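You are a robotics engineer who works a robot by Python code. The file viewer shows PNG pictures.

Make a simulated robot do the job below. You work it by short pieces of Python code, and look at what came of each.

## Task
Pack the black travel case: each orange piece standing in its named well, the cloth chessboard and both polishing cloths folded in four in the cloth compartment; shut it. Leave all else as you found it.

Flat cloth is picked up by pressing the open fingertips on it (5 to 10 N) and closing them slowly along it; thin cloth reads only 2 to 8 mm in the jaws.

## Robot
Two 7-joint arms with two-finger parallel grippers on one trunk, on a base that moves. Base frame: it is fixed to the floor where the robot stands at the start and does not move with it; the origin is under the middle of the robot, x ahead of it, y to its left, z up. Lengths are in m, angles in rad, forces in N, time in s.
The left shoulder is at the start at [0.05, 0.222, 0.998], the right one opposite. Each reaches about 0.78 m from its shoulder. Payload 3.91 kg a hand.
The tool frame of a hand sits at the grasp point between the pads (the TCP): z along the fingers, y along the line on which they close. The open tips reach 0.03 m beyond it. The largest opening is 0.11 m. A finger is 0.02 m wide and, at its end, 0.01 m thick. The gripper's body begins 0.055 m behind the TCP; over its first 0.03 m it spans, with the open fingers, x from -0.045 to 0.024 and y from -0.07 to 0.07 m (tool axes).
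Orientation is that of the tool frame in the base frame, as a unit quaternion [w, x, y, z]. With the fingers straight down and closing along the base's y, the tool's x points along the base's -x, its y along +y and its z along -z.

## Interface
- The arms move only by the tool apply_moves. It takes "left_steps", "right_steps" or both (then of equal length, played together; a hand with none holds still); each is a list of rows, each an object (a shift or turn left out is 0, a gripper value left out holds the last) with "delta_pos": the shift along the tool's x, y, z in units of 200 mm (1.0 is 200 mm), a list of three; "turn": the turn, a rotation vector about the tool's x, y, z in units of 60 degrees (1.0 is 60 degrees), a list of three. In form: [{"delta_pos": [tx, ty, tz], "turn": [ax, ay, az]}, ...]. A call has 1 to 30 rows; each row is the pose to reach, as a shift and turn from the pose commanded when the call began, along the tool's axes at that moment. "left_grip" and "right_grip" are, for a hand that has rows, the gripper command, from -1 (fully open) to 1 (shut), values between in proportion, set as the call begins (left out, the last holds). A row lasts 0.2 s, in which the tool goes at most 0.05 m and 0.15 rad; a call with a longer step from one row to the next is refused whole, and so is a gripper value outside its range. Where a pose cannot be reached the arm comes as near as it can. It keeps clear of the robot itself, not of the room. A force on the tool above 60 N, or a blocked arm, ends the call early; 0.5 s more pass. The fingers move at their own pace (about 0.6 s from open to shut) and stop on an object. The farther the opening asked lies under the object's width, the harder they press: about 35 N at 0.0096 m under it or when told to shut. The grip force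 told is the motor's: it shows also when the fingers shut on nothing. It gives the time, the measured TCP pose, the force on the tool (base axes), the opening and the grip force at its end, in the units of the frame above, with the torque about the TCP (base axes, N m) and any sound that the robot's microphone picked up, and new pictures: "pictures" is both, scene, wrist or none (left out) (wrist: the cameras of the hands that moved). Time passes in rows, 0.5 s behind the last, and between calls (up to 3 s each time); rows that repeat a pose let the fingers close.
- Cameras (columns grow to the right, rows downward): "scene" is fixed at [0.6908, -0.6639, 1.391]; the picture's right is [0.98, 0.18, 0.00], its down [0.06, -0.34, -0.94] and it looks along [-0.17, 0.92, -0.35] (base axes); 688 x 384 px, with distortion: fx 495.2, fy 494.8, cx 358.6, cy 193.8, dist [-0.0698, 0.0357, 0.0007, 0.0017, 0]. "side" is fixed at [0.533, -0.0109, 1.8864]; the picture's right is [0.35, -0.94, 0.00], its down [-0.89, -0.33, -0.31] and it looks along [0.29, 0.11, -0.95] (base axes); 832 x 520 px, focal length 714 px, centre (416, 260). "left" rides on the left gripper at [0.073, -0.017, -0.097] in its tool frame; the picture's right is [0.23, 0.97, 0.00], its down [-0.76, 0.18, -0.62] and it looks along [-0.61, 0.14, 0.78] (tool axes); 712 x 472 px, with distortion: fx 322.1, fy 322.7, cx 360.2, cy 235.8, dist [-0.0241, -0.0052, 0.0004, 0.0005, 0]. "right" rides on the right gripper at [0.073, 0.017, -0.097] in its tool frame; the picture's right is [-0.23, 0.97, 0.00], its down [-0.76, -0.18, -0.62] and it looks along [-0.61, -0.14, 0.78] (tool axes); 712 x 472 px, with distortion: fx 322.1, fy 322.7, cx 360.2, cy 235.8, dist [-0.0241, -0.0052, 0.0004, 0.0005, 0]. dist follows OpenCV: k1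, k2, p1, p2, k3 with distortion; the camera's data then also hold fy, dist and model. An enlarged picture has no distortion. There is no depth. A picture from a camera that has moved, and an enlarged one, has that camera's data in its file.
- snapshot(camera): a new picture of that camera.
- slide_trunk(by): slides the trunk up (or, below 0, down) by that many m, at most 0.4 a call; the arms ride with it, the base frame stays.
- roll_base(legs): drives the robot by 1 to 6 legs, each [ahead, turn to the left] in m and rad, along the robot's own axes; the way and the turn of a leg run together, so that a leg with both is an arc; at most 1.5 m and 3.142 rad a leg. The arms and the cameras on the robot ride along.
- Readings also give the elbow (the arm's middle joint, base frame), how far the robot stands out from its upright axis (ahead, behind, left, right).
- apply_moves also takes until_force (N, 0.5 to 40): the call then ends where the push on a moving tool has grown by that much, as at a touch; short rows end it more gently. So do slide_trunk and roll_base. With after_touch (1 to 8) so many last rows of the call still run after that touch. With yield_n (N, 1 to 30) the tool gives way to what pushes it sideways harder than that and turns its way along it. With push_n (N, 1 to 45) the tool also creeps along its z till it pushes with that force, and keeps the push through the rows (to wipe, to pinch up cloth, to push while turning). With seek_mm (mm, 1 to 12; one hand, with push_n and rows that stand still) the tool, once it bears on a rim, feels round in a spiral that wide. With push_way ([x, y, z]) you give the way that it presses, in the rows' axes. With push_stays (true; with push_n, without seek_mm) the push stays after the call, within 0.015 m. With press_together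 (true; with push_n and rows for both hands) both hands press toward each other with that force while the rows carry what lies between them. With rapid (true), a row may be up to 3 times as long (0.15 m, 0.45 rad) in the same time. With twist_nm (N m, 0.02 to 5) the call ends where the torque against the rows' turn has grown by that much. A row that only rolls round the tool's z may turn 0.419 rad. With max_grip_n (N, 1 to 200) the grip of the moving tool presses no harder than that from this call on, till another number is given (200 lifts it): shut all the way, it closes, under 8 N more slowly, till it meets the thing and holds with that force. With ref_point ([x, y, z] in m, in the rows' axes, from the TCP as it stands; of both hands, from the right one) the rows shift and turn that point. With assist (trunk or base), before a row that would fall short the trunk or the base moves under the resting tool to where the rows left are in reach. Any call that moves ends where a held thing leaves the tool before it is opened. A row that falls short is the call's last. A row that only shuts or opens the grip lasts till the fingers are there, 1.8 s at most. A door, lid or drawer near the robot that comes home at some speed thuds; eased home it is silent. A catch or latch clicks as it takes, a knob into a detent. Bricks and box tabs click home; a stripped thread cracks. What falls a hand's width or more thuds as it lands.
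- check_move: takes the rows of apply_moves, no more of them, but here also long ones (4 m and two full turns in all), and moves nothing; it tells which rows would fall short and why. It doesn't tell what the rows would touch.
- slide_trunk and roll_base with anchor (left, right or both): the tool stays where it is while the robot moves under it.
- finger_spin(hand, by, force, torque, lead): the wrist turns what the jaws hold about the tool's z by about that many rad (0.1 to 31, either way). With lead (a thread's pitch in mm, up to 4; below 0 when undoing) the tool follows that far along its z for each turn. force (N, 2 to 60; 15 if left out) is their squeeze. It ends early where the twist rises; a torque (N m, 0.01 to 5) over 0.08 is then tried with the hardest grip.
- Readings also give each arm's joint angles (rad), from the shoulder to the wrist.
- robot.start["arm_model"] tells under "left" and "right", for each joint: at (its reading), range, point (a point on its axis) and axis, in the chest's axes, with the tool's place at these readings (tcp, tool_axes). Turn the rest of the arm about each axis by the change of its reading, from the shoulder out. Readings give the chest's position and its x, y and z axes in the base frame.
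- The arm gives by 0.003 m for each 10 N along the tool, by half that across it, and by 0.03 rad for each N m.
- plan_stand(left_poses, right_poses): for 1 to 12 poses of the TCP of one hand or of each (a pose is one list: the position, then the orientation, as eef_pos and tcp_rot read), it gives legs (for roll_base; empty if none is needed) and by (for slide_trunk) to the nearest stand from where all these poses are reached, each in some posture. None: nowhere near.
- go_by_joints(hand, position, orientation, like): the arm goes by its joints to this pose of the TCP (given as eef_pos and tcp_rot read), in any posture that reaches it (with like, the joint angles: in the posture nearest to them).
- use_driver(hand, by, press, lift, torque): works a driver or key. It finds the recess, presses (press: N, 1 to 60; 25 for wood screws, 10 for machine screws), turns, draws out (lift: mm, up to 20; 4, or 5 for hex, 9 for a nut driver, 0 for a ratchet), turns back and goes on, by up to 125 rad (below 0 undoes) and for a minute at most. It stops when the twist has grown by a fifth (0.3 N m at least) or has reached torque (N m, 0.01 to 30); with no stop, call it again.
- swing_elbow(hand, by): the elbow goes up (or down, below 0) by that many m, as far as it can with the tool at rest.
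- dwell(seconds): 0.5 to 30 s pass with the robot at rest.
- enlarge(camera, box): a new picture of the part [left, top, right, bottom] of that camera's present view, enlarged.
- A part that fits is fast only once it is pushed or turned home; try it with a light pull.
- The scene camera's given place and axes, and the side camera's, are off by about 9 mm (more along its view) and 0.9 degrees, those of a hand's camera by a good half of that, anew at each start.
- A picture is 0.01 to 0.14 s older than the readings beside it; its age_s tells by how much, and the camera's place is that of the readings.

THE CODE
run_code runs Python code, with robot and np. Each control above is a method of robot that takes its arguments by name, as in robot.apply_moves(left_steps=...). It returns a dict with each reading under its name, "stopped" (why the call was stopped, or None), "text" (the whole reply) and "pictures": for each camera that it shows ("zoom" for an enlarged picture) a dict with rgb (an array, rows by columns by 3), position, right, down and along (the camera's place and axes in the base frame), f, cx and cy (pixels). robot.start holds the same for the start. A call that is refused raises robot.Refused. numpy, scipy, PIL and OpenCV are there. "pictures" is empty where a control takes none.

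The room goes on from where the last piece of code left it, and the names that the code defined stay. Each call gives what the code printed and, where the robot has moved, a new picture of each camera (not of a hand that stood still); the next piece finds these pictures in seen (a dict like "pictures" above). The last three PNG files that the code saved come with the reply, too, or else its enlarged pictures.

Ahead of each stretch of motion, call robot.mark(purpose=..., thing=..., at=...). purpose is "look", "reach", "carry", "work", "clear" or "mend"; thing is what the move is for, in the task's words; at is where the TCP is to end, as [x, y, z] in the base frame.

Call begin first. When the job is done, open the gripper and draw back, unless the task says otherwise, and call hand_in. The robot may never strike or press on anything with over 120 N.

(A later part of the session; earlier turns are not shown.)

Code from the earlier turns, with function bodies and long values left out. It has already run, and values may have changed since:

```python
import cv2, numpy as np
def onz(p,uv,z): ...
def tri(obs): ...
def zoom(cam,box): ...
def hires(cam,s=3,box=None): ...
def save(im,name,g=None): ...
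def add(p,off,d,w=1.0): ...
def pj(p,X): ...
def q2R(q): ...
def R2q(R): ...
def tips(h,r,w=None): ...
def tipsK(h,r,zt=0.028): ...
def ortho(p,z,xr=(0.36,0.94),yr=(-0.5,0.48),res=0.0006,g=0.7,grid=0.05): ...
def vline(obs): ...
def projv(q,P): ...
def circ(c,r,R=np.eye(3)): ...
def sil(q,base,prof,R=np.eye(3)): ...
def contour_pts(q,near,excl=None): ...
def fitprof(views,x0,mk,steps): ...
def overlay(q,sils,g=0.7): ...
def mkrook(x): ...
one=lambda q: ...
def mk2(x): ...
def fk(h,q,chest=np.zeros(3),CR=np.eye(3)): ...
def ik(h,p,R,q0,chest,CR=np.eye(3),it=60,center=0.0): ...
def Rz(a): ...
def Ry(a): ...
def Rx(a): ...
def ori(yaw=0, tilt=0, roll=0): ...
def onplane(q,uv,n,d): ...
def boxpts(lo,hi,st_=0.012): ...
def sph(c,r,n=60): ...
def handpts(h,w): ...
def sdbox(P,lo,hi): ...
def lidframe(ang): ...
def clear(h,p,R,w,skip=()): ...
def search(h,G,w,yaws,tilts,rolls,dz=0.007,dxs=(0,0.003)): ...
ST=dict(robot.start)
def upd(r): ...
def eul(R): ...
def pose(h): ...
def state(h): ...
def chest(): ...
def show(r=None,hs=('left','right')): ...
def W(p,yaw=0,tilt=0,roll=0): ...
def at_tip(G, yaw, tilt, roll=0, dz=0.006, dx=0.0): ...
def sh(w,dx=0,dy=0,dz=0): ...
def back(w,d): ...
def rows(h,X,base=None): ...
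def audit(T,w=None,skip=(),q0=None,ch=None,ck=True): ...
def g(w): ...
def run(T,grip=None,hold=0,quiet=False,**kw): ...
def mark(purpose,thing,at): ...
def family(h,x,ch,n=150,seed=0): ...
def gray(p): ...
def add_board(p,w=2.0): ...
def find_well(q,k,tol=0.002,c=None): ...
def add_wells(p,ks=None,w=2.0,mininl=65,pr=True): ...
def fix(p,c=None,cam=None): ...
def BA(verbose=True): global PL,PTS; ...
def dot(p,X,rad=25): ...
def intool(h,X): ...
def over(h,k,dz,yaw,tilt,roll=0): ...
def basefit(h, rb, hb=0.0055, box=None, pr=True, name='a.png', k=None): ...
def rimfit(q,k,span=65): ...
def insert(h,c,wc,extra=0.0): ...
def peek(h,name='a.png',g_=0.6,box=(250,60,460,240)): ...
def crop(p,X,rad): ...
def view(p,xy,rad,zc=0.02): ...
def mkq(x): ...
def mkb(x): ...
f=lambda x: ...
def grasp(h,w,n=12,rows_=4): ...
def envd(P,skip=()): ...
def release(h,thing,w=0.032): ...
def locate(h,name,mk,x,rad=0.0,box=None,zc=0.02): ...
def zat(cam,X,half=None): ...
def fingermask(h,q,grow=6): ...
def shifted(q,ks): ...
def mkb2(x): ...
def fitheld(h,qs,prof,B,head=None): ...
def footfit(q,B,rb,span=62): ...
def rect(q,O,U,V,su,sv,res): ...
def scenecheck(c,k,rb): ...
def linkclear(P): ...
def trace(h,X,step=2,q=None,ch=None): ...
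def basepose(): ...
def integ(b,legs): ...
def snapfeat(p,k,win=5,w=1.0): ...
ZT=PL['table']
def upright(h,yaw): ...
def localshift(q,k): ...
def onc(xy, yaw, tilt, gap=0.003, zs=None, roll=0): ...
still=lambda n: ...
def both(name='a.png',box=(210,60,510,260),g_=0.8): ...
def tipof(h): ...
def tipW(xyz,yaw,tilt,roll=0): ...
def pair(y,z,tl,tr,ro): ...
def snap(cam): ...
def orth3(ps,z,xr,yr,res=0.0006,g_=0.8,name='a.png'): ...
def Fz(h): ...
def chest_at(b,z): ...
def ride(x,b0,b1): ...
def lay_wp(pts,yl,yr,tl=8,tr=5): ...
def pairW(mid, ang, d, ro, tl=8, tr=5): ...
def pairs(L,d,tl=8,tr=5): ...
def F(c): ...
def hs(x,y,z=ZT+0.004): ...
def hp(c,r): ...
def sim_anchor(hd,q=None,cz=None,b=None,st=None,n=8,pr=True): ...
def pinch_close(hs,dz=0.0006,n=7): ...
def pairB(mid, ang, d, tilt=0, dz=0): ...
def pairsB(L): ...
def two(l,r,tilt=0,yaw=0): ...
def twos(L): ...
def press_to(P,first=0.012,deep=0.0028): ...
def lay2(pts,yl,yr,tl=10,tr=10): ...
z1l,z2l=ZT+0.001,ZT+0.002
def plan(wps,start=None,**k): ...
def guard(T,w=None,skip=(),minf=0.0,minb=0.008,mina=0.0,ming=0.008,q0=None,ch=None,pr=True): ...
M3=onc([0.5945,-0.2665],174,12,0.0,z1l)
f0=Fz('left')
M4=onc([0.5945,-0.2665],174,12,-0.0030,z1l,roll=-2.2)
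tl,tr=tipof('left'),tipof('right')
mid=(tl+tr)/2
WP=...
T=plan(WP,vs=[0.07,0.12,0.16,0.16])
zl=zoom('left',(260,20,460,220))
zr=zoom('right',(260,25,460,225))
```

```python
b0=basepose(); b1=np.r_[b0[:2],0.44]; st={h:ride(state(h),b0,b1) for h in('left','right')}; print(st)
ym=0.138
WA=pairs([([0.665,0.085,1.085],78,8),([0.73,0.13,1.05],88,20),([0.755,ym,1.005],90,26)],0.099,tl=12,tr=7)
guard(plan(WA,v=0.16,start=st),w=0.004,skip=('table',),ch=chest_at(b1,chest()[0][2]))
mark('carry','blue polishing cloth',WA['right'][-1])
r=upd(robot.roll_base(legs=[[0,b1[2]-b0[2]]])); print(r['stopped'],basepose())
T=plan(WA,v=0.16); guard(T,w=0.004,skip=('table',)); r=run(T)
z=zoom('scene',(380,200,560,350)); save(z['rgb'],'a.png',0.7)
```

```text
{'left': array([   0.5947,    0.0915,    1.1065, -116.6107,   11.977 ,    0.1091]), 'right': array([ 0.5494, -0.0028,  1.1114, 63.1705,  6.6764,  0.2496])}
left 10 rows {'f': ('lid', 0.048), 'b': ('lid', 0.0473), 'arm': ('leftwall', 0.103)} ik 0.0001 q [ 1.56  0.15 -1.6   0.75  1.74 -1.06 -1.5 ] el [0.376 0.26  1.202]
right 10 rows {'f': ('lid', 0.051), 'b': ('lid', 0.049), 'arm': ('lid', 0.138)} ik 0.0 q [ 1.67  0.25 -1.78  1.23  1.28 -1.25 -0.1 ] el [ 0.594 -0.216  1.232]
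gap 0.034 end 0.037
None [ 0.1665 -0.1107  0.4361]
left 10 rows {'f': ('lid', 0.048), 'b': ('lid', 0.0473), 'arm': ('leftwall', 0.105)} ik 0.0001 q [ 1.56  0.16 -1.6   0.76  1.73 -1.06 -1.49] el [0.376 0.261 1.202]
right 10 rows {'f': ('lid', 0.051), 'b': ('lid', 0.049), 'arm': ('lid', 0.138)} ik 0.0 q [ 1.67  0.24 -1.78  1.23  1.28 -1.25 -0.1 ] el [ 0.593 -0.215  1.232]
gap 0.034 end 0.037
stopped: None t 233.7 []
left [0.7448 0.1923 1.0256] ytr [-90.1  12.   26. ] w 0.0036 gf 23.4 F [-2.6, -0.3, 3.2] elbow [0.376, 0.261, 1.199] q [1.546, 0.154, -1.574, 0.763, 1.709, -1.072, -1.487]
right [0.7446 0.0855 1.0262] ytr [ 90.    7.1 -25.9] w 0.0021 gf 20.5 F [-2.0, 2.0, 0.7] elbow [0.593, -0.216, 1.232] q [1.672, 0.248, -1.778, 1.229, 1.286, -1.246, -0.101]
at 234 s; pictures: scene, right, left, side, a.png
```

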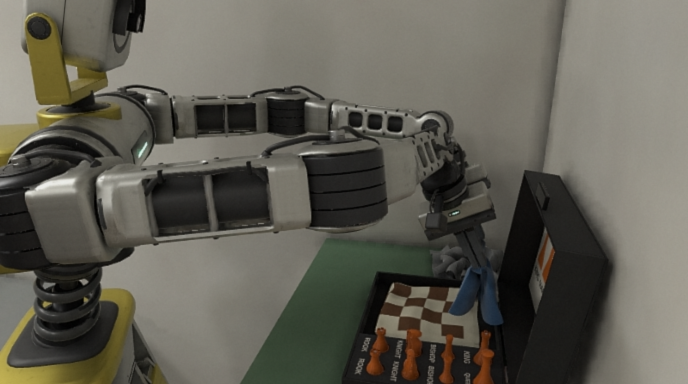

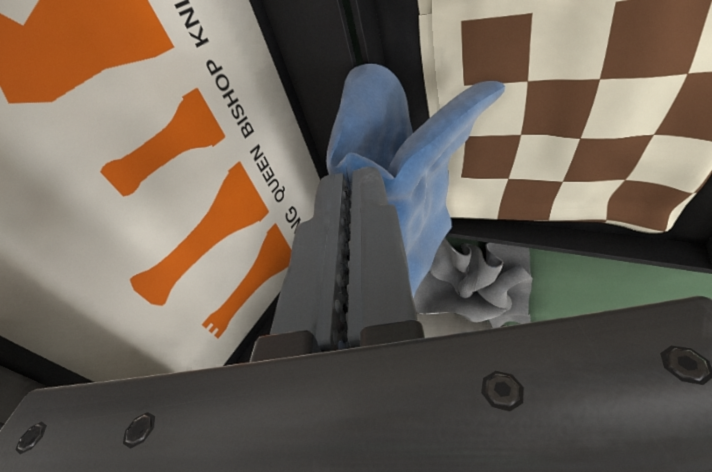

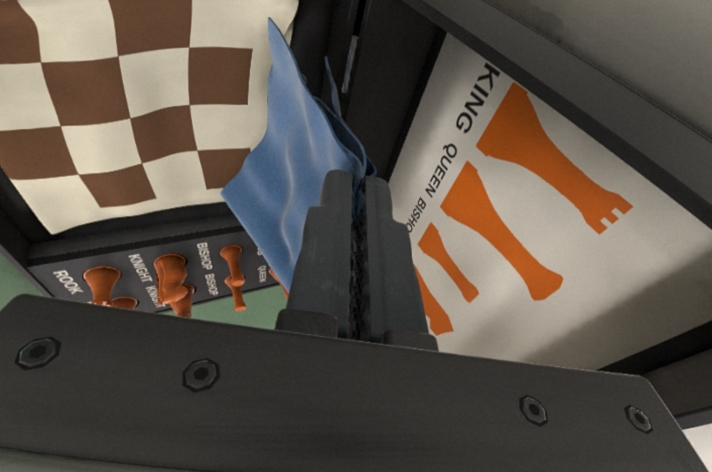

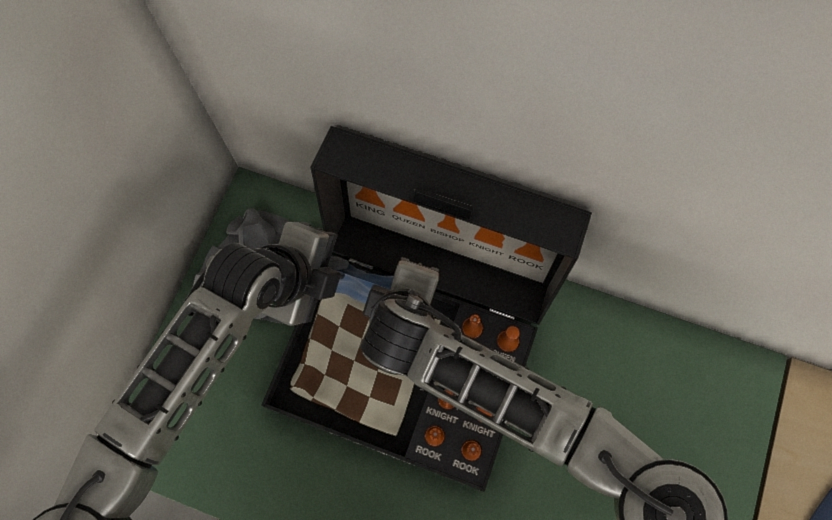

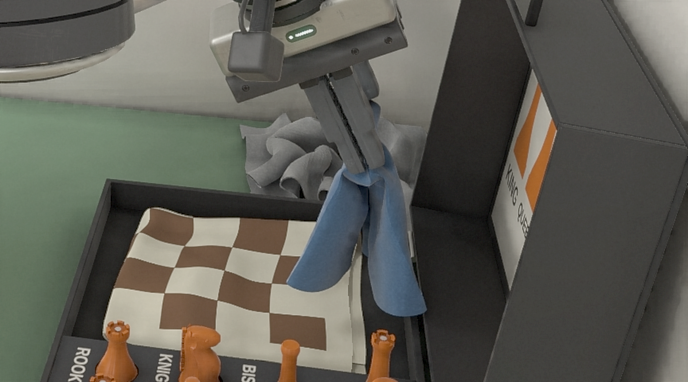

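```python
z['cam']='scene'; zf=fix(z); L,Rr=F('left'),F('right')
print('near crease corner',tri([(zf,(288,283)),(Rr,(503,88)),(L,(221,190))]))
print('near open corner',onz(L,(269,17),0.89),onz(L,(269,17),0.90))
print('far crease',tri([(zf,(423,310)),(Rr,(352,70))]))
T=plan(pairs([([0.757,ym,0.978],90,28),([0.745,ym,0.964],90,30),([0.715,ym,0.958],90,32),([0.68,ym,0.942],90,33)],0.099,tl=12,tr=7),v=0.08)
guard(T,w=0.004,skip=('table',)); mark('carry','blue polishing cloth',T['right'][-1]); r=run(T)
z=zoom('scene',(360,220,540,370)); save(z['rgb'],'a.png',0.7)
```

```text
near crease corner (array([0.7135, 0.0974, 0.8963]), [0.0001, 0.0012, 0.0011])
near open corner [0.7473 0.2118 0.89  ] [0.7449 0.2152 0.9   ]
far crease (array([0.8031, 0.0801, 0.8988]), [0.0001, 0.0001])
left 8 rows {'f': ('lid', 0.0432), 'b': ('lid', 0.0458), 'arm': ('leftwall', 0.029)} ik 0.0002 q [ 1.47  0.51 -1.71  1.41  1.43 -0.76 -1.12] el [0.306 0.342 1.176]
right 8 rows {'f': ('case', 0.0502), 'b': ('lid', 0.0475), 'arm': ('lid', 0.133)} ik 0.0002 q [ 1.61  0.23 -1.91  1.55  1.   -1.28  0.34] el [ 0.593 -0.21   1.212]
gap 0.037 end 0.037
stopped: None t 236.3 []
left [0.6668 0.1924 0.9621] ytr [-89.8  12.3  32.9] w 0.0036 gf 23.6 F [-0.1, -0.6, 2.2] elbow [0.306, 0.342, 1.18] q [1.466, 0.511, -1.723, 1.403, 1.44, -0.749, -1.126]
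right [0.6666 0.0854 0.962 ] ytr [ 90.    6.9 -33.3] w 0.0021 gf 20.2 F [-1.8, 2.3, 1.7] elbow [0.593, -0.21, 1.211] q [1.592, 0.227, -1.901, 1.55, 0.981, -1.281, 0.337]
at 236 s; pictures: scene, right, left, side, a.png
```

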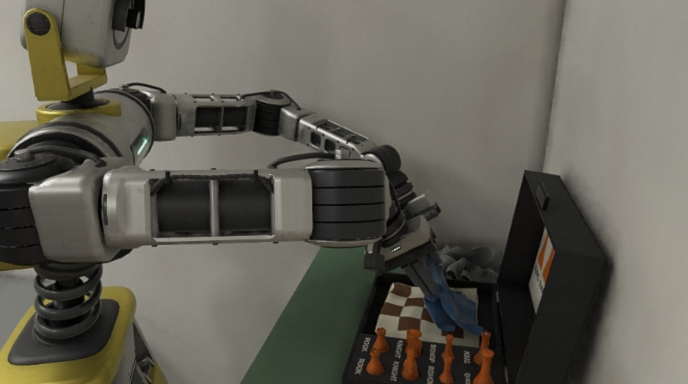

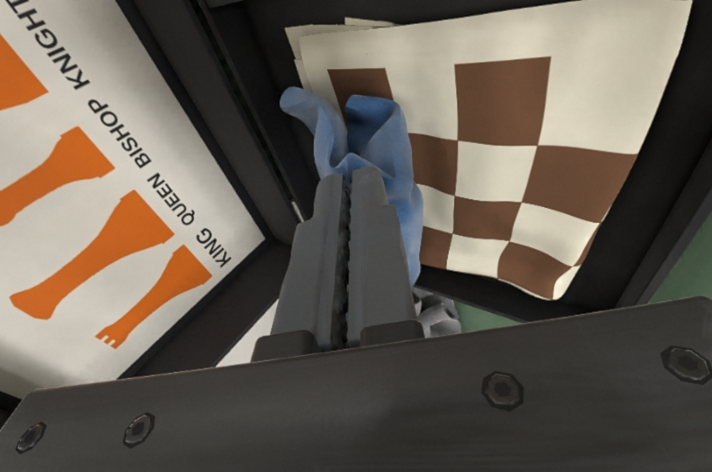

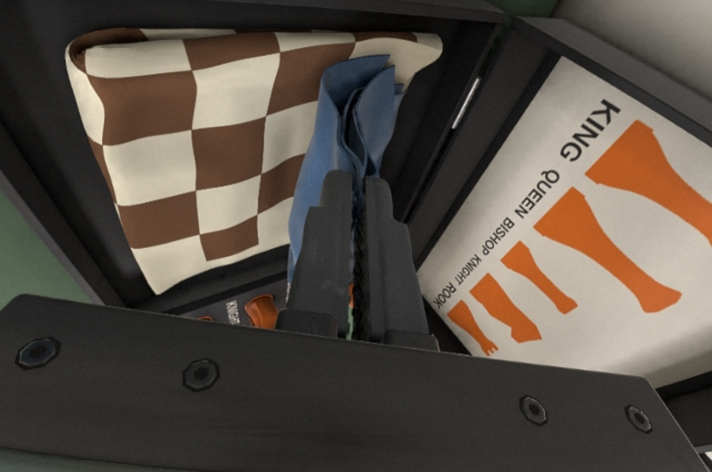

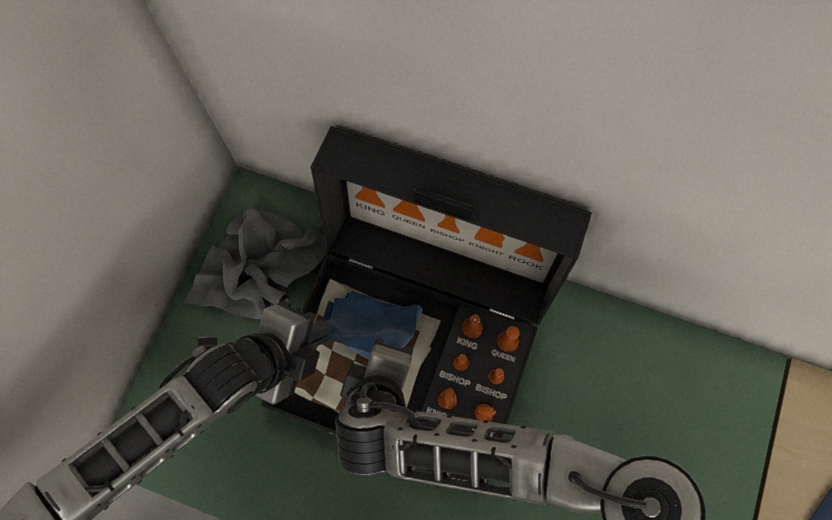

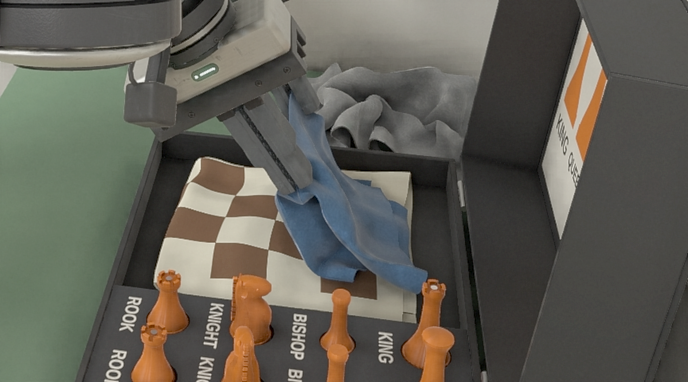

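```python
T=plan(pairs([([0.648,ym,0.912],90,31),([0.617,ym,0.888],90,28)],0.099,tl=6,tr=9),v=0.08)
guard(T,w=0.016,skip=('table',)); mark('carry','blue polishing cloth',T['right'][-1]); r=run(T)
z=zoom('scene',(350,230,530,370)); save(z['rgb'],'a.png',0.7)
```

```text
left 6 rows {'f': ('case', 0.0164), 'b': ('case', 0.0566), 'arm': ('leftwall', 0.016)} ik 0.0001 q [ 1.45  0.58 -1.85  1.62  1.17 -0.79 -0.81] el [0.287 0.355 1.174]
right 6 rows {'f': ('case', 0.0164), 'b': ('case', 0.0548), 'arm': ('rook2', 0.142)} ik 0.0001 q [ 1.49  0.2  -1.93  1.64  0.92 -1.26  0.49] el [ 0.589 -0.204  1.18 ]
gap 0.031 end 0.031
stopped: None t 238.0 []
left [0.6061 0.1911 0.9088] ytr [-90.2   5.6  27.9] w 0.0036 gf 24.0 F [-1.5, -2.7, 3.0] elbow [0.286, 0.355, 1.171] q [1.433, 0.586, -1.827, 1.616, 1.162, -0.805, -0.822]
right [0.6057 0.0856 0.9085] ytr [ 89.9   8.9 -27.7] w 0.0021 gf 20.5 F [0.5, 2.6, 1.5] elbow [0.589, -0.204, 1.176] q [1.475, 0.202, -1.913, 1.637, 0.915, -1.272, 0.476]
at 238 s; pictures: scene, right, left, side, a.png
```

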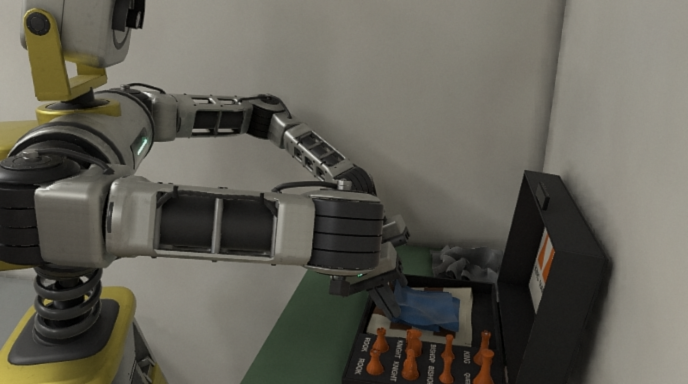

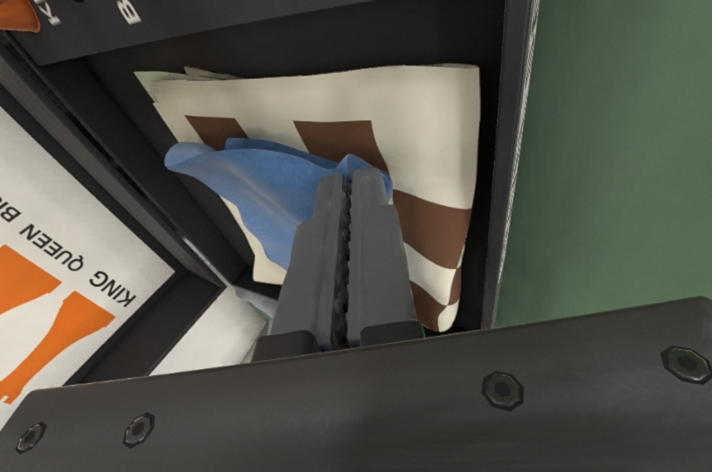

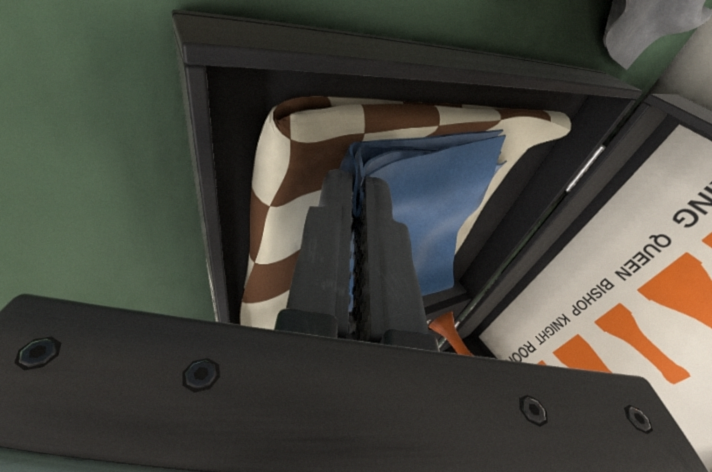

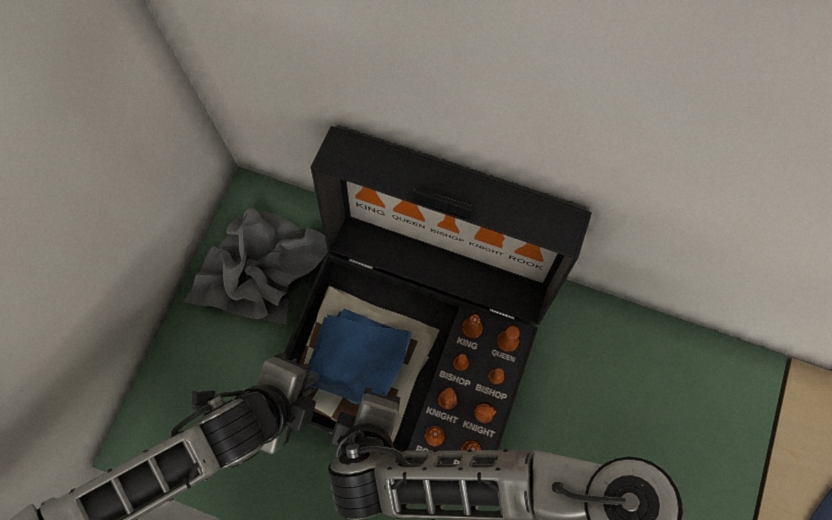

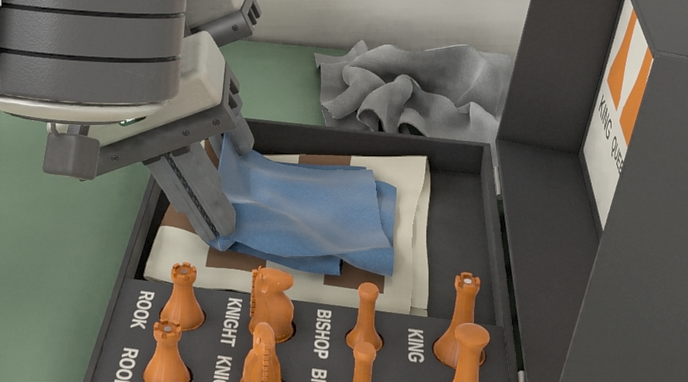

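```python
TC=plan(pairs([([0.603,ym,0.896],90,28),([0.590,ym,0.918],90,23),([0.592,ym,0.965],90,12),([0.60,ym,1.0],90,5)],0.102,tl=5,tr=9),v=0.15,vs=[0.06,0.07,0.15,0.18])
guard(TC,w=0.016,skip=('table',))
mark('clear','blue polishing cloth',TC['left'][-1])
r=run({h:np.array([state(h)]) for h in('left','right')},grip={'left':0.016,'right':0.016},max_grip_n=200,quiet=True)
r=run(TC)
z=zoom('scene',(350,230,530,370)); save(z['rgb'],'a.png',0.7)
```

```text
left 8 rows {'f': ('case', 0.0137), 'b': ('case', 0.0643), 'arm': ('leftwall', 0.006)} ik 0.0001 q [ 1.68  0.45 -1.73  1.4   1.72 -1.35 -1.07] el [0.321 0.329 1.238]
right 8 rows {'f': ('case', 0.0131), 'b': ('case', 0.0621), 'arm': ('rook2', 0.149)} ik 0.0002 q [ 1.61  0.31 -1.63  1.58  1.5  -1.38  0.13] el [ 0.598 -0.234  1.222]
gap 0.032 end 0.032
stopped: None t 240.6 []
left [0.5971 0.1905 1.0241] ytr [-89.9   5.2   5. ] w 0.0156 gf 0.0 F [-1.3, -1.1, 1.1] elbow [0.32, 0.33, 1.236] q [1.682, 0.449, -1.728, 1.407, 1.726, -1.36, -1.073]
right [0.5972 0.0831 1.0242] ytr [90.1  9.  -5.3] w 0.0161 gf 0.1 F [-0.8, -0.8, -0.8] elbow [0.598, -0.235, 1.221] q [1.618, 0.314, -1.623, 1.583, 1.504, -1.389, 0.136]
at 241 s; pictures: scene, right, left, side, a.png
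```

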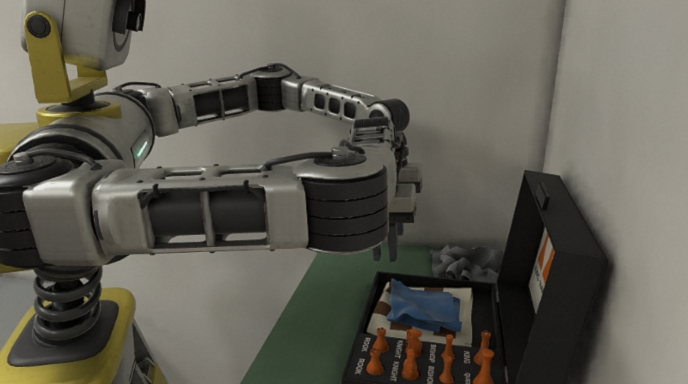

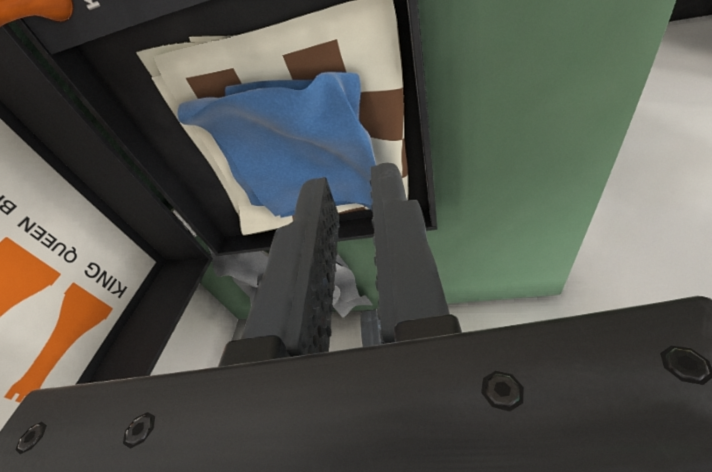

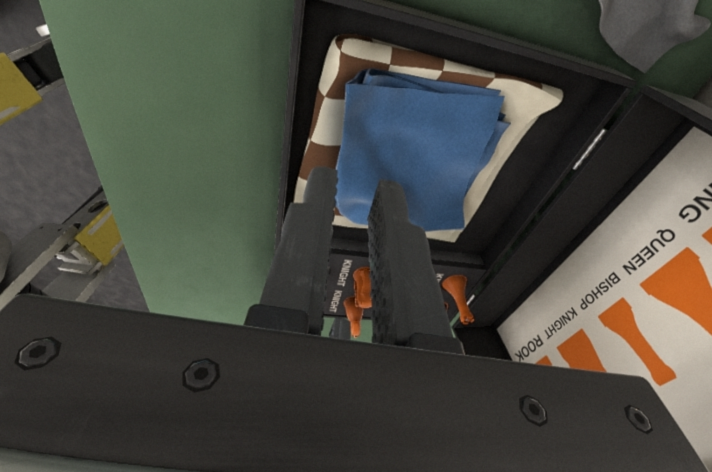

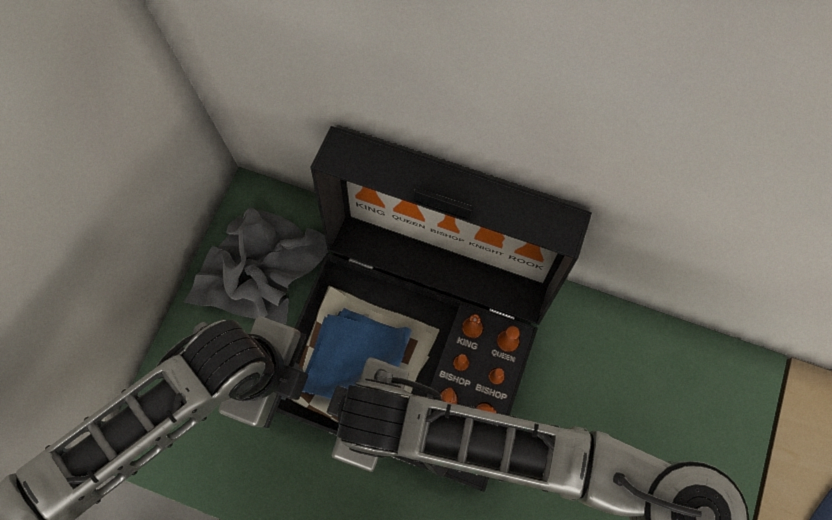

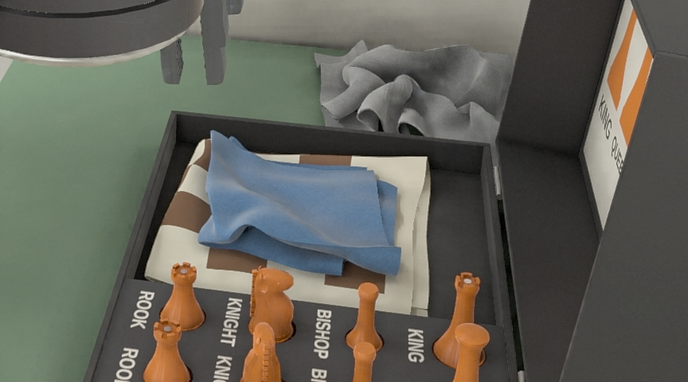

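```python
za=zoom('scene',(375,265,490,345)); zb=zoom('right',(160,50,400,230)); zc_=zoom('left',(320,50,540,240))
save(za['rgb'],'a.png',0.7); save(np.hstack([zb['rgb'],zc_['rgb']]),'b.png',0.7)
for p_,c in((za,'scene'),(zb,'right'),(zc_,'left')): p_['cam']=c
zg=zoom('scene',(420,232,520,292)); zg['cam']='scene'; zs=zoom('side',(175,195,345,335)); zs['cam']='side'
save(np.vstack([cv2.resize(zg['rgb'],(832,462)),zs['rgb']]),'c.png',0.6)
```

```text
at 241 s; pictures: a.png, b.png, c.png
```

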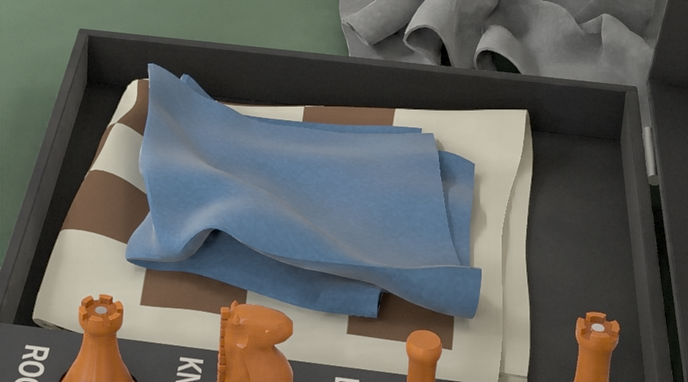

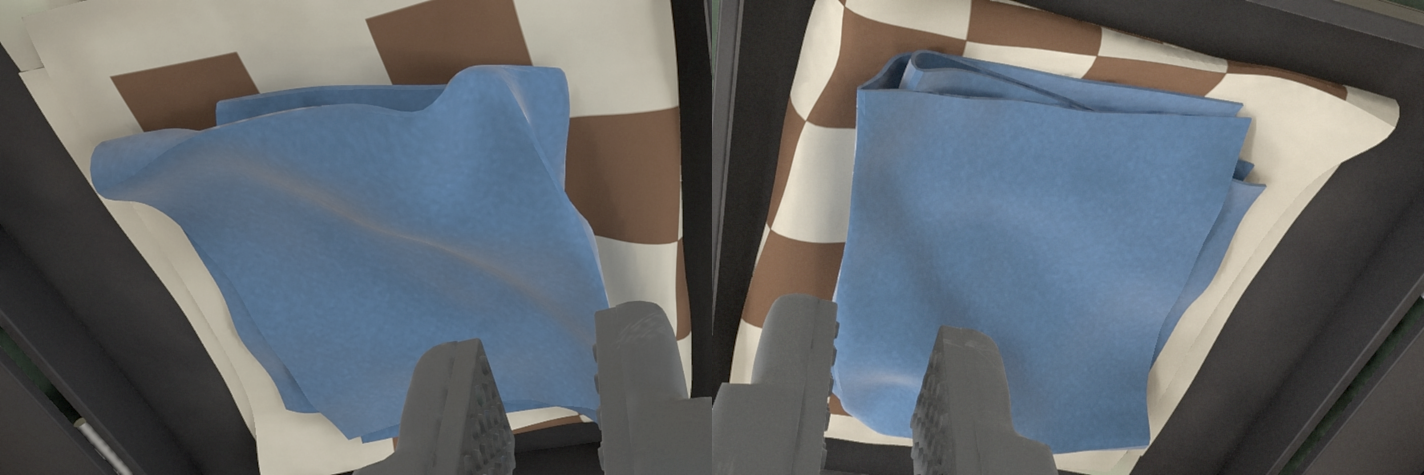

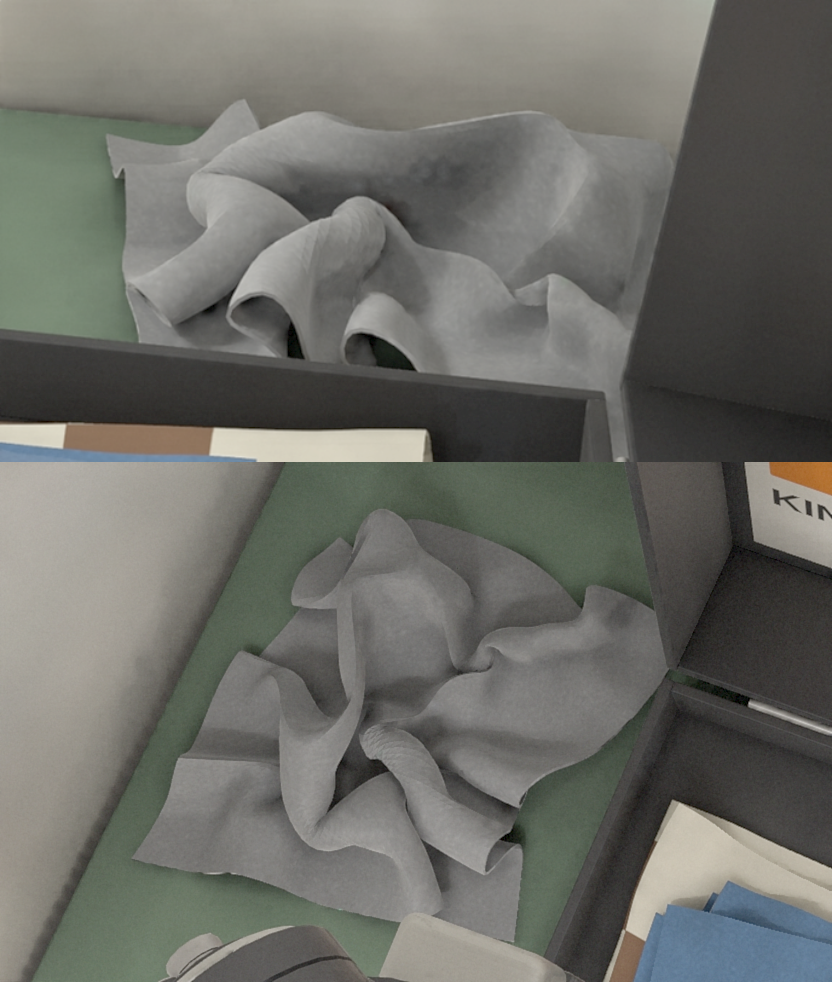

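```python
sS=fix(zs); print('g2',onz(sS,(514,479),ZT+0.001),'edge',onz(sS,(522,385),ZT+0.003),onz(sS,(400,460),ZT+0.001),'g1',onz(sS,(133,396),ZT+0.001))
qA,chA=sim_anchor(0.72,n=3)
def rear(xy,yaw,tilt,gap,zs=ZT+0.001):
    # pose with the rear (lower) edge of the tips on xy
    f=np.array([np.cos(np.radians(yaw)),np.sin(np.radians(yaw))])
    return onc(np.array(xy)+f*0.008*np.cos(np.radians(tilt)),yaw,tilt,gap-0.0022*abs(np.sin(np.radians(tilt))),zs)
G0=rear([0.6935,0.2755],12,36,0.0)
WG={'left':[W([0.60,0.245,1.015],-60,8,8),W([0.625,0.272,0.965],-5,26,3),sh(G0,dx=-0.012,dz=0.025),sh(G0,dx=-0.003,dz=0.008)]}
T=plan(WG,v=0.2,vs=[0.2,0.2,0.16,0.08])
try: guard(T,w=0.002,skip=('table',),q0=qA,ch=chA)
except Exception as e: print(e)
q1=audit(T,w=0.002,q0=qA,ch=chA,ck=False)
T2=plan({'left':[G0,rear([0.60,0.277],8,28,0),rear([0.445,0.28],3,10,0)]},v=0.12,start={'left':T['left'][-1]})
trace('left',T2['left'],2,q=q1['left'],ch=chA)
```

```text
g2 [0.6858 0.2618 0.8516] edge [0.7225 0.2739 0.8536] [0.6771 0.3081 0.8516] g1 [0.6637 0.4212 0.8516]
0.44 left [ 1.68  0.45 -1.73  1.41  1.73 -1.36 -1.07] [0.32  0.33  1.236] 0.0 ('leftwall', 0.041)
0.44 right [ 1.62  0.31 -1.62  1.58  1.5  -1.39  0.14] [ 0.598 -0.234  1.221] 0.0 ('lid', 0.213)
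0.58 left [ 1.66  0.22 -1.71  1.21  1.74 -1.38 -1.18] [0.308 0.302 1.232] 0.0002 ('leftwall', 0.069)
0.58 right [ 1.63  0.52 -1.63  1.74  1.49 -1.4   0.23] [ 0.625 -0.231  1.223] 0.0001 ('lid', 0.194)
0.72 left [ 1.64 -0.02 -1.69  0.97  1.76 -1.4  -1.31] [0.298 0.265 1.227] 0.0 ('leftwall', 0.106)
0.72 right [ 1.64  0.73 -1.65  1.89  1.47 -1.4   0.31] [ 0.648 -0.227  1.223] 0.0001 ('lid', 0.176)
left 17 rows {'f': ('case', 0.0155), 'b': ('case', 0.0295), 'arm': ('leftwall', 0.064)} ik 0.0001 q [ 1.35 -0.06 -1.86  0.72  1.35 -0.64  0.47] el [0.298 0.251 1.139]
gap 0.037 end 0.092
left 17 rows {'f': ('table', 0.0085), 'b': ('case', 0.0295), 'arm': ('leftwall', 0.064)} ikerr 0.0001 q [ 1.35 -0.06 -1.86  0.72  1.35 -0.64  0.47] elbow [0.298 0.251 1.139]
[ 0.68  0.27  0.88 11.8  35.65  0.  ] [ 1.33 -0.07 -1.86  0.69  1.36 -0.63  0.44] el [0.299 0.249 1.134] 0.0002 ('case', 0.108) ('case', 0.0226)
[ 0.63  0.27  0.88  9.77 31.86  0.  ] [ 1.4   0.1  -1.91  1.    1.31 -0.68  0.56] el [0.27  0.291 1.151] 0.0 ('leftwall', 0.08) ('case', 0.034)
[ 0.59  0.28  0.88  7.89 27.71  0.  ] [ 1.44  0.23 -1.93  1.21  1.3  -0.73  0.59] el [0.243 0.319 1.164] 0.0 ('leftwall', 0.052) ('case', 0.0394)
[ 0.55  0.28  0.88  6.22 22.87  0.  ] [ 1.48  0.34 -1.96  1.38  1.33 -0.8   0.59] el [0.219 0.339 1.176] 0.0 ('leftwall', 0.032) ('case', 0.0597)
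[ 0.5   0.28  0.88  4.67 17.46  0.  ] [ 1.52  0.43 -1.98  1.51  1.37 -0.87  0.56] el [0.196 0.353 1.186] 0.0 ('leftwall', 0.018) ('table', 0.078)
[ 0.46  0.28  0.88  3.3  11.52  0.  ] [ 1.55  0.5  -2.01  1.62  1.41 -0.94  0.53] el [0.175 0.363 1.195] 0.0 ('leftwall', 0.008) ('table', 0.082)
[ 0.45  0.28  0.88  3.   10.    0.  ] [ 1.56  0.52 -2.02  1.65  1.43 -0.96  0.52] el [0.17  0.366 1.197] 0.0001 ('leftwall', 0.005) ('table', 0.0829)
at 241 s; pictures: none, as the robot has not moved
```

```python
G0=rear([0.6935,0.2755],14,38,0.0)
qA,chA=sim_anchor(0.78,n=3,pr=False)
WG={'left':[W([0.595,0.245,1.015],-60,8,8),W([0.615,0.268,0.965],-5,28,3),sh(G0,dx=-0.012,dz=0.025),sh(G0,dx=-0.003,dz=0.008)]}
T=plan(WG,v=0.2,vs=[0.2,0.2,0.16,0.08]); guard(T,w=0.002,skip=('table',),q0=qA,ch=chA)
mark('reach','grey polishing cloth',G0)
r=upd(robot.roll_base(legs=[[0,0.78-basepose()[2]]],anchor='both')); print(r['stopped'],basepose())
T=plan(WG,v=0.2,vs=[0.2,0.2,0.16,0.08]); guard(T,w=0.002,skip=('table',))
r=run(T,grip={'left':0.004},max_grip_n=200)
peek('left',box=(220,90,500,290))
```

```text
left 18 rows {'f': ('case', 0.0146), 'b': ('case', 0.0247), 'arm': ('leftwall', 0.068)} ik 0.0001 q [ 1.33 -0.17 -1.86  0.62  1.34 -0.61  0.46] el [0.293 0.232 1.133]
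gap 0.036 end 0.088
None [ 0.1664 -0.1103  0.7759]
left 18 rows {'f': ('case', 0.0146), 'b': ('case', 0.0247), 'arm': ('leftwall', 0.068)} ik 0.0001 q [ 1.31 -0.17 -1.86  0.6   1.33 -0.6   0.45] el [0.294 0.229 1.135]
gap 0.037 end 0.09
stopped: None t 248.4 []
left [0.6785 0.2725 0.8879] ytr [13.9 38.  -0.2] w 0.0032 gf 0.0 F [-2.2, -0.2, 3.5] elbow [0.293, 0.228, 1.132] q [1.286, -0.168, -1.805, 0.585, 1.295, -0.606, 0.428]
at 248 s; pictures: scene, left, side, a.png
```

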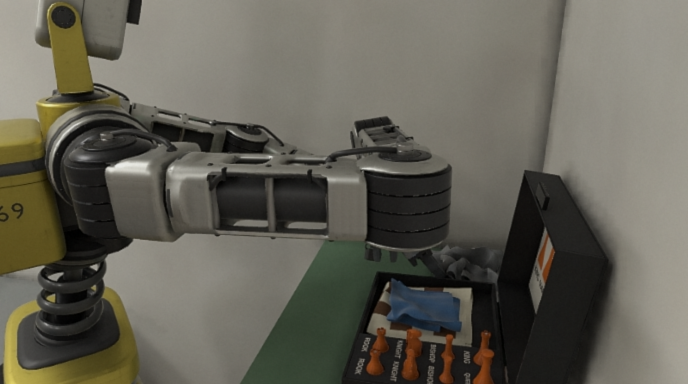

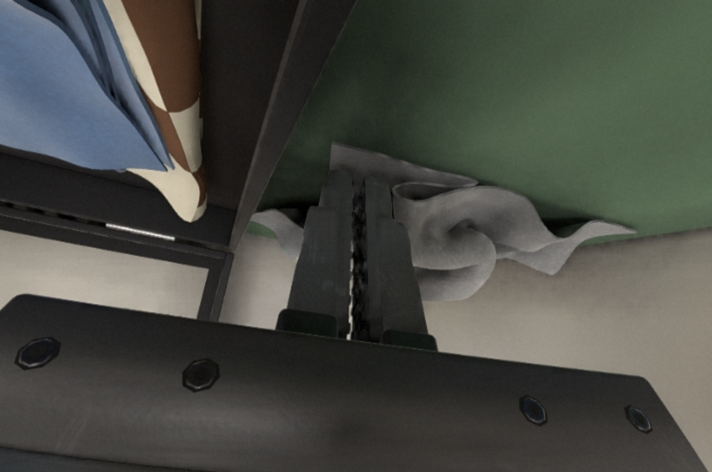

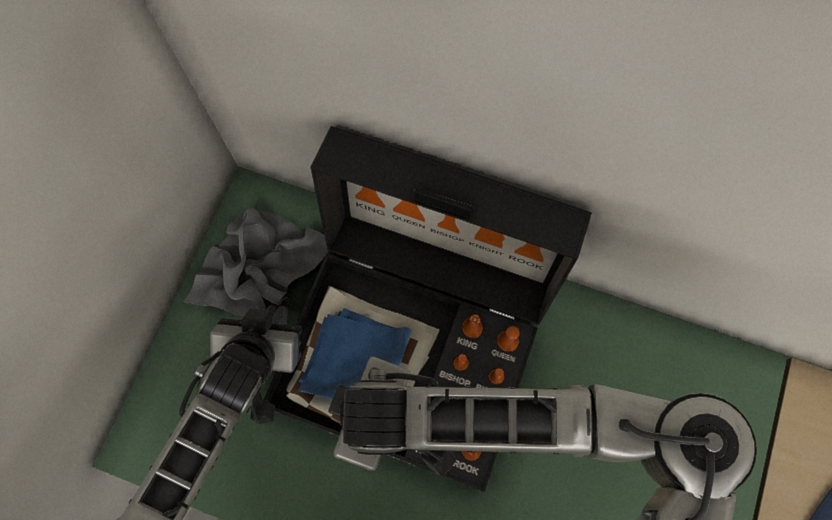

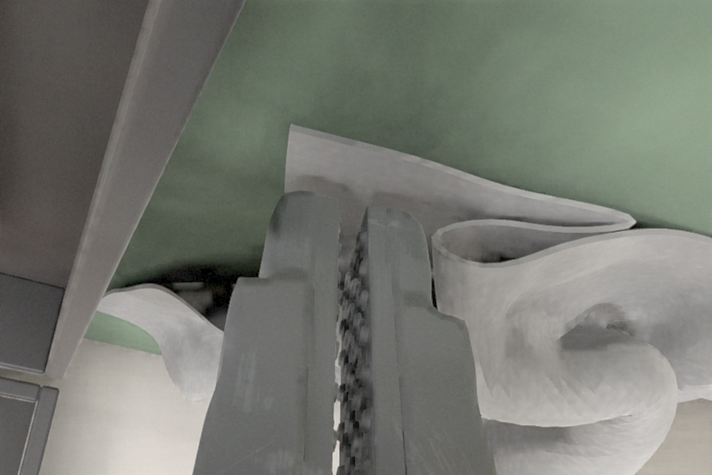

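```python
d=-0.0022
WD={'left':[rear([0.6935,0.2755],14,38,0.001),rear([0.6925,0.2755],14,38,d),rear([0.66,0.276],12,35,d),rear([0.60,0.277],9,28,d),rear([0.53,0.278],5,18,d),rear([0.455,0.279],2,8,d)]}
T=plan(WD,vs=[0.03,0.015,0.07,0.11,0.11,0.11]); guard(T,w=0.004,skip=('table',))
mark('work','grey polishing cloth',T['left'][-1])
r=run(T)
zs=zoom('side',(90,200,345,420)); zs['cam']='side'; save(zs['rgb'],'a.png',0.6)
```

```text
left 14 rows {'f': ('case', 0.0117), 'b': ('case', 0.0155), 'arm': ('leftwall', 0.022)} ik 0.0001 q [ 1.47  0.4  -1.93  1.49  1.45 -1.04  0.41] el [0.177 0.349 1.183]
gap 0.091 end 0.161
stopped: None t 251.8 []
left [0.4596 0.2784 0.8826] ytr [2.2 8.3 0.1] w 0.0032 gf 0.1 F [-2.1, -1.7, 5.9] elbow [0.179, 0.349, 1.189] q [1.499, 0.393, -1.96, 1.499, 1.464, -1.019, 0.422]
at 252 s; pictures: scene, left, side, a.png
```

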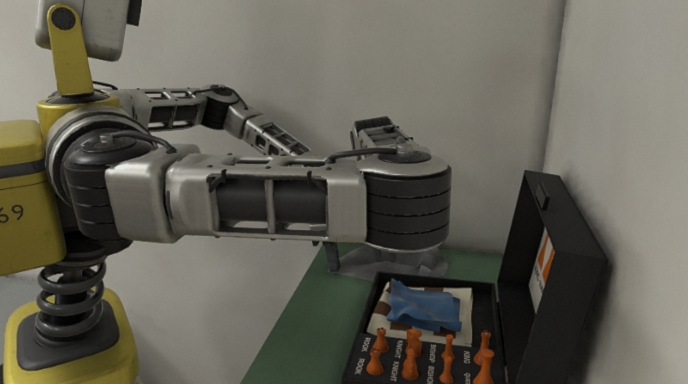

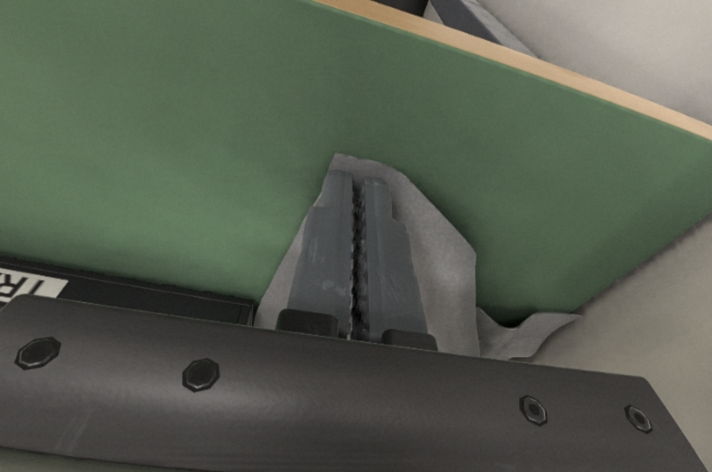

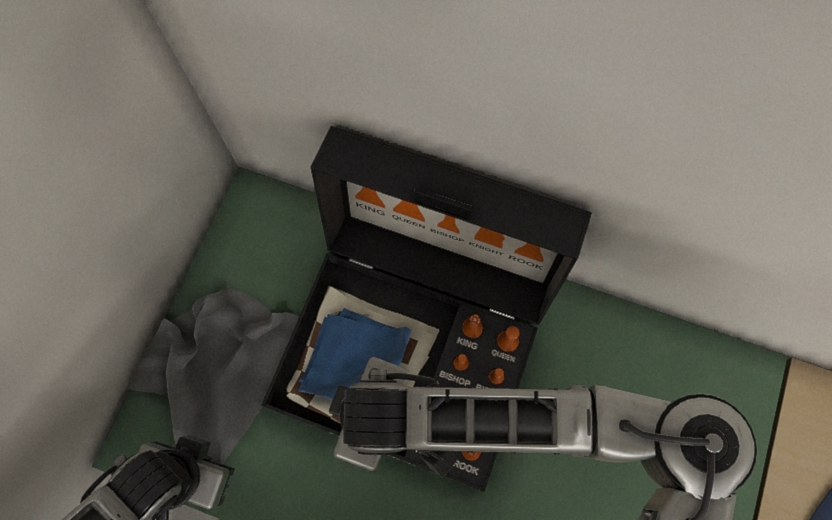

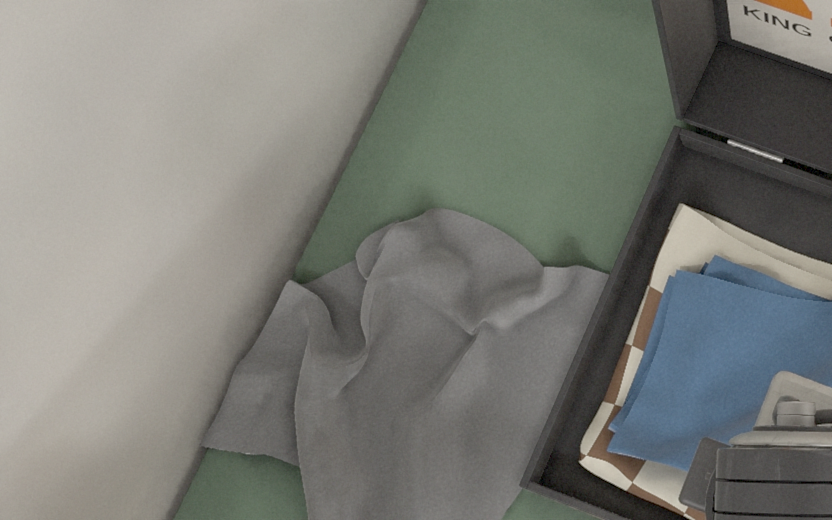

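```python
H2=hires('side',4,(100,270,330,490)); im=ortho(H2,ZT+0.002,(0.42,0.78),(0.20,0.45),0.0004,0.55); save(im,'a.png')
zl=zoom('left',(200,120,620,380)); zl['cam']='left'; save(zl['rgb'],'b.png',0.6)
pr=snap('right'); save(pr['rgb'],'c.png',0.6)
L=F('left')
for uv in [(334,154),(305,225),(255,322),(395,170),(476,252),(583,316)]: print(uv,onz(L,uv,ZT+0.001).round(4))
```

```text
(334, 154) [0.449  0.2667 0.8516]
(305, 225) [0.4905 0.2616 0.8516]
(255, 322) [0.5941 0.2417 0.8516]
(395, 170) [0.4493 0.2917 0.8516]
(476, 252) [0.4842 0.3477 0.8516]
(583, 316) [0.5199 0.4455 0.8516]
at 252 s; pictures: a.png, b.png, c.png
```

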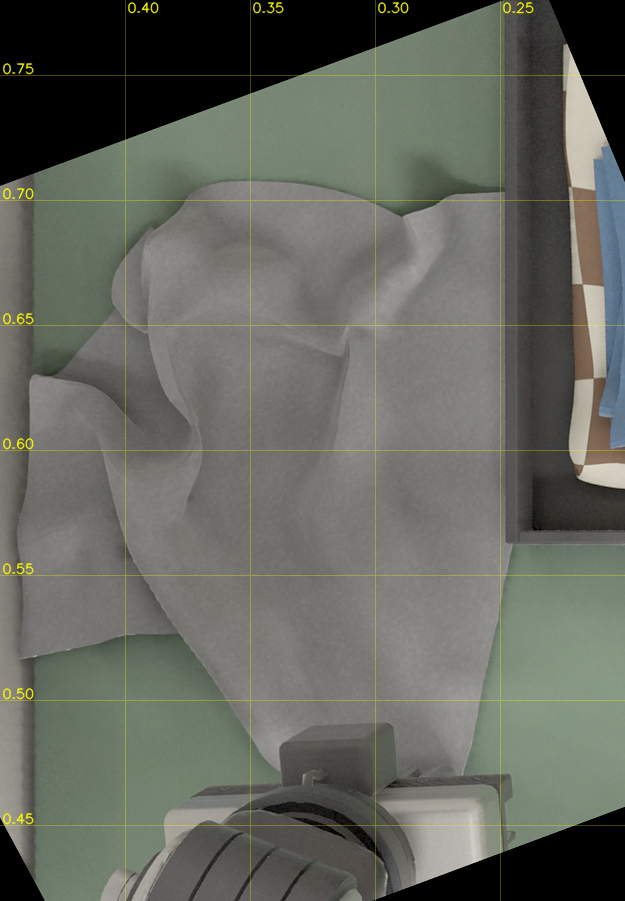

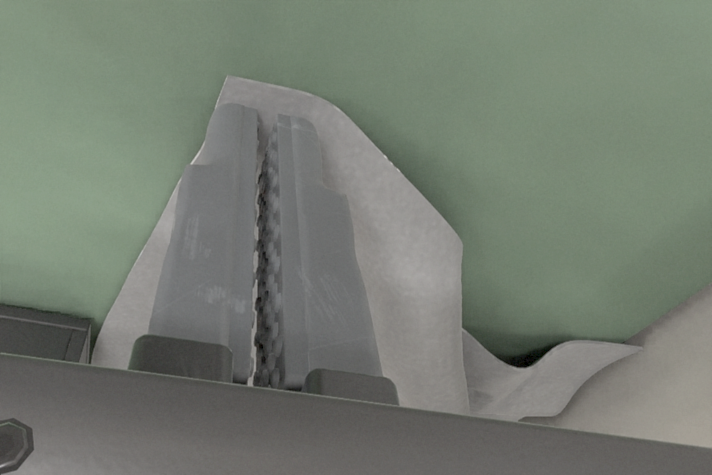

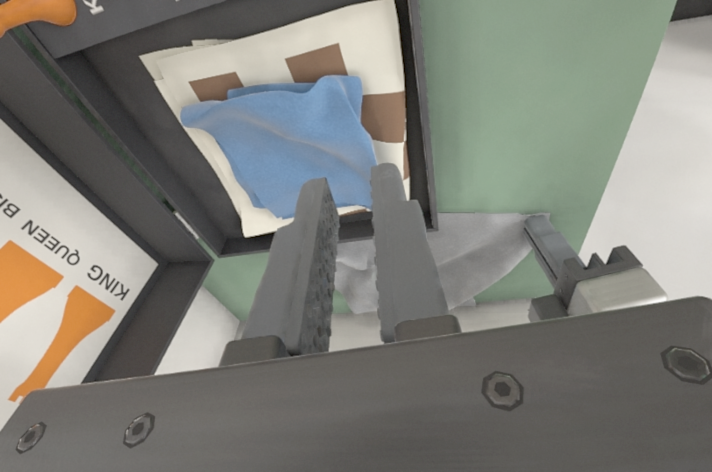

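```python
PL=onc([0.4725,0.2745],-98,0,0,ZT+0.001); PR=rear([0.675,0.2535],90,14,0.0)
sl=state('left')
wp={'left':[sh(sl,dz=0.014),W([0.466,0.277,0.905],-45,4,0),sh(PL,dz=0.012),sh(PL,dz=0.002),sh(PL,dz=-0.0025)],
    'right':[W([0.604,0.095,1.022],90,10,-4),W([0.64,0.165,1.0],90,12,-2),sh(PR,dy=-0.02,dz=0.075),sh(PR,dy=-0.006,dz=0.052),sh(PR,dy=-0.003,dz=0.045)]}
T=plan(wp,vs=[0.08,0.2,0.2,0.08,0.025]); guard(T,w=0.03,skip=('table',))
mark('reach','grey polishing cloth',PL)
f0=Fz('left')
r=run({h:T[h][:2] for h in T},quiet=True) if False else None
r=run(T,grip={'left':0.03,'right':0.03},hold=1,max_grip_n=200)
both(box=(230,80,490,280))
```

```text
left 19 rows {'f': ('case', 0.0641), 'b': ('case', 0.0614), 'arm': ('leftwall', 0.02)} ik 0.0002 q [ 1.48  0.26 -1.94  1.3   1.58 -1.17 -1.43] el [0.212 0.328 1.182]
right 19 rows {'f': ('case', 0.0174), 'b': ('lid', 0.0758), 'arm': ('lid', 0.108)} ik 0.0002 q [ 1.39  0.24 -1.61  0.83  1.55 -1.16 -0.21] el [ 0.6   -0.069  1.163]
gap 0.077 end 0.077
stopped: None t 256.7 []
left [0.4725 0.2745 0.8815] ytr [-97.9   0.   -0.2] w 0.03 gf 0.1 F [-3.5, -0.4, 14.2] elbow [0.213, 0.329, 1.182] q [1.484, 0.262, -1.936, 1.306, 1.592, -1.178, -1.429]
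right [0.6749 0.2515 0.9274] ytr [89.8 14.  -0.1] w 0.0301 gf 0.0 F [-2.1, 0.1, 0.2] elbow [0.6, -0.069, 1.16] q [1.384, 0.241, -1.581, 0.831, 1.52, -1.168, -0.208]
at 257 s; pictures: scene, right, left, side, a.png
```

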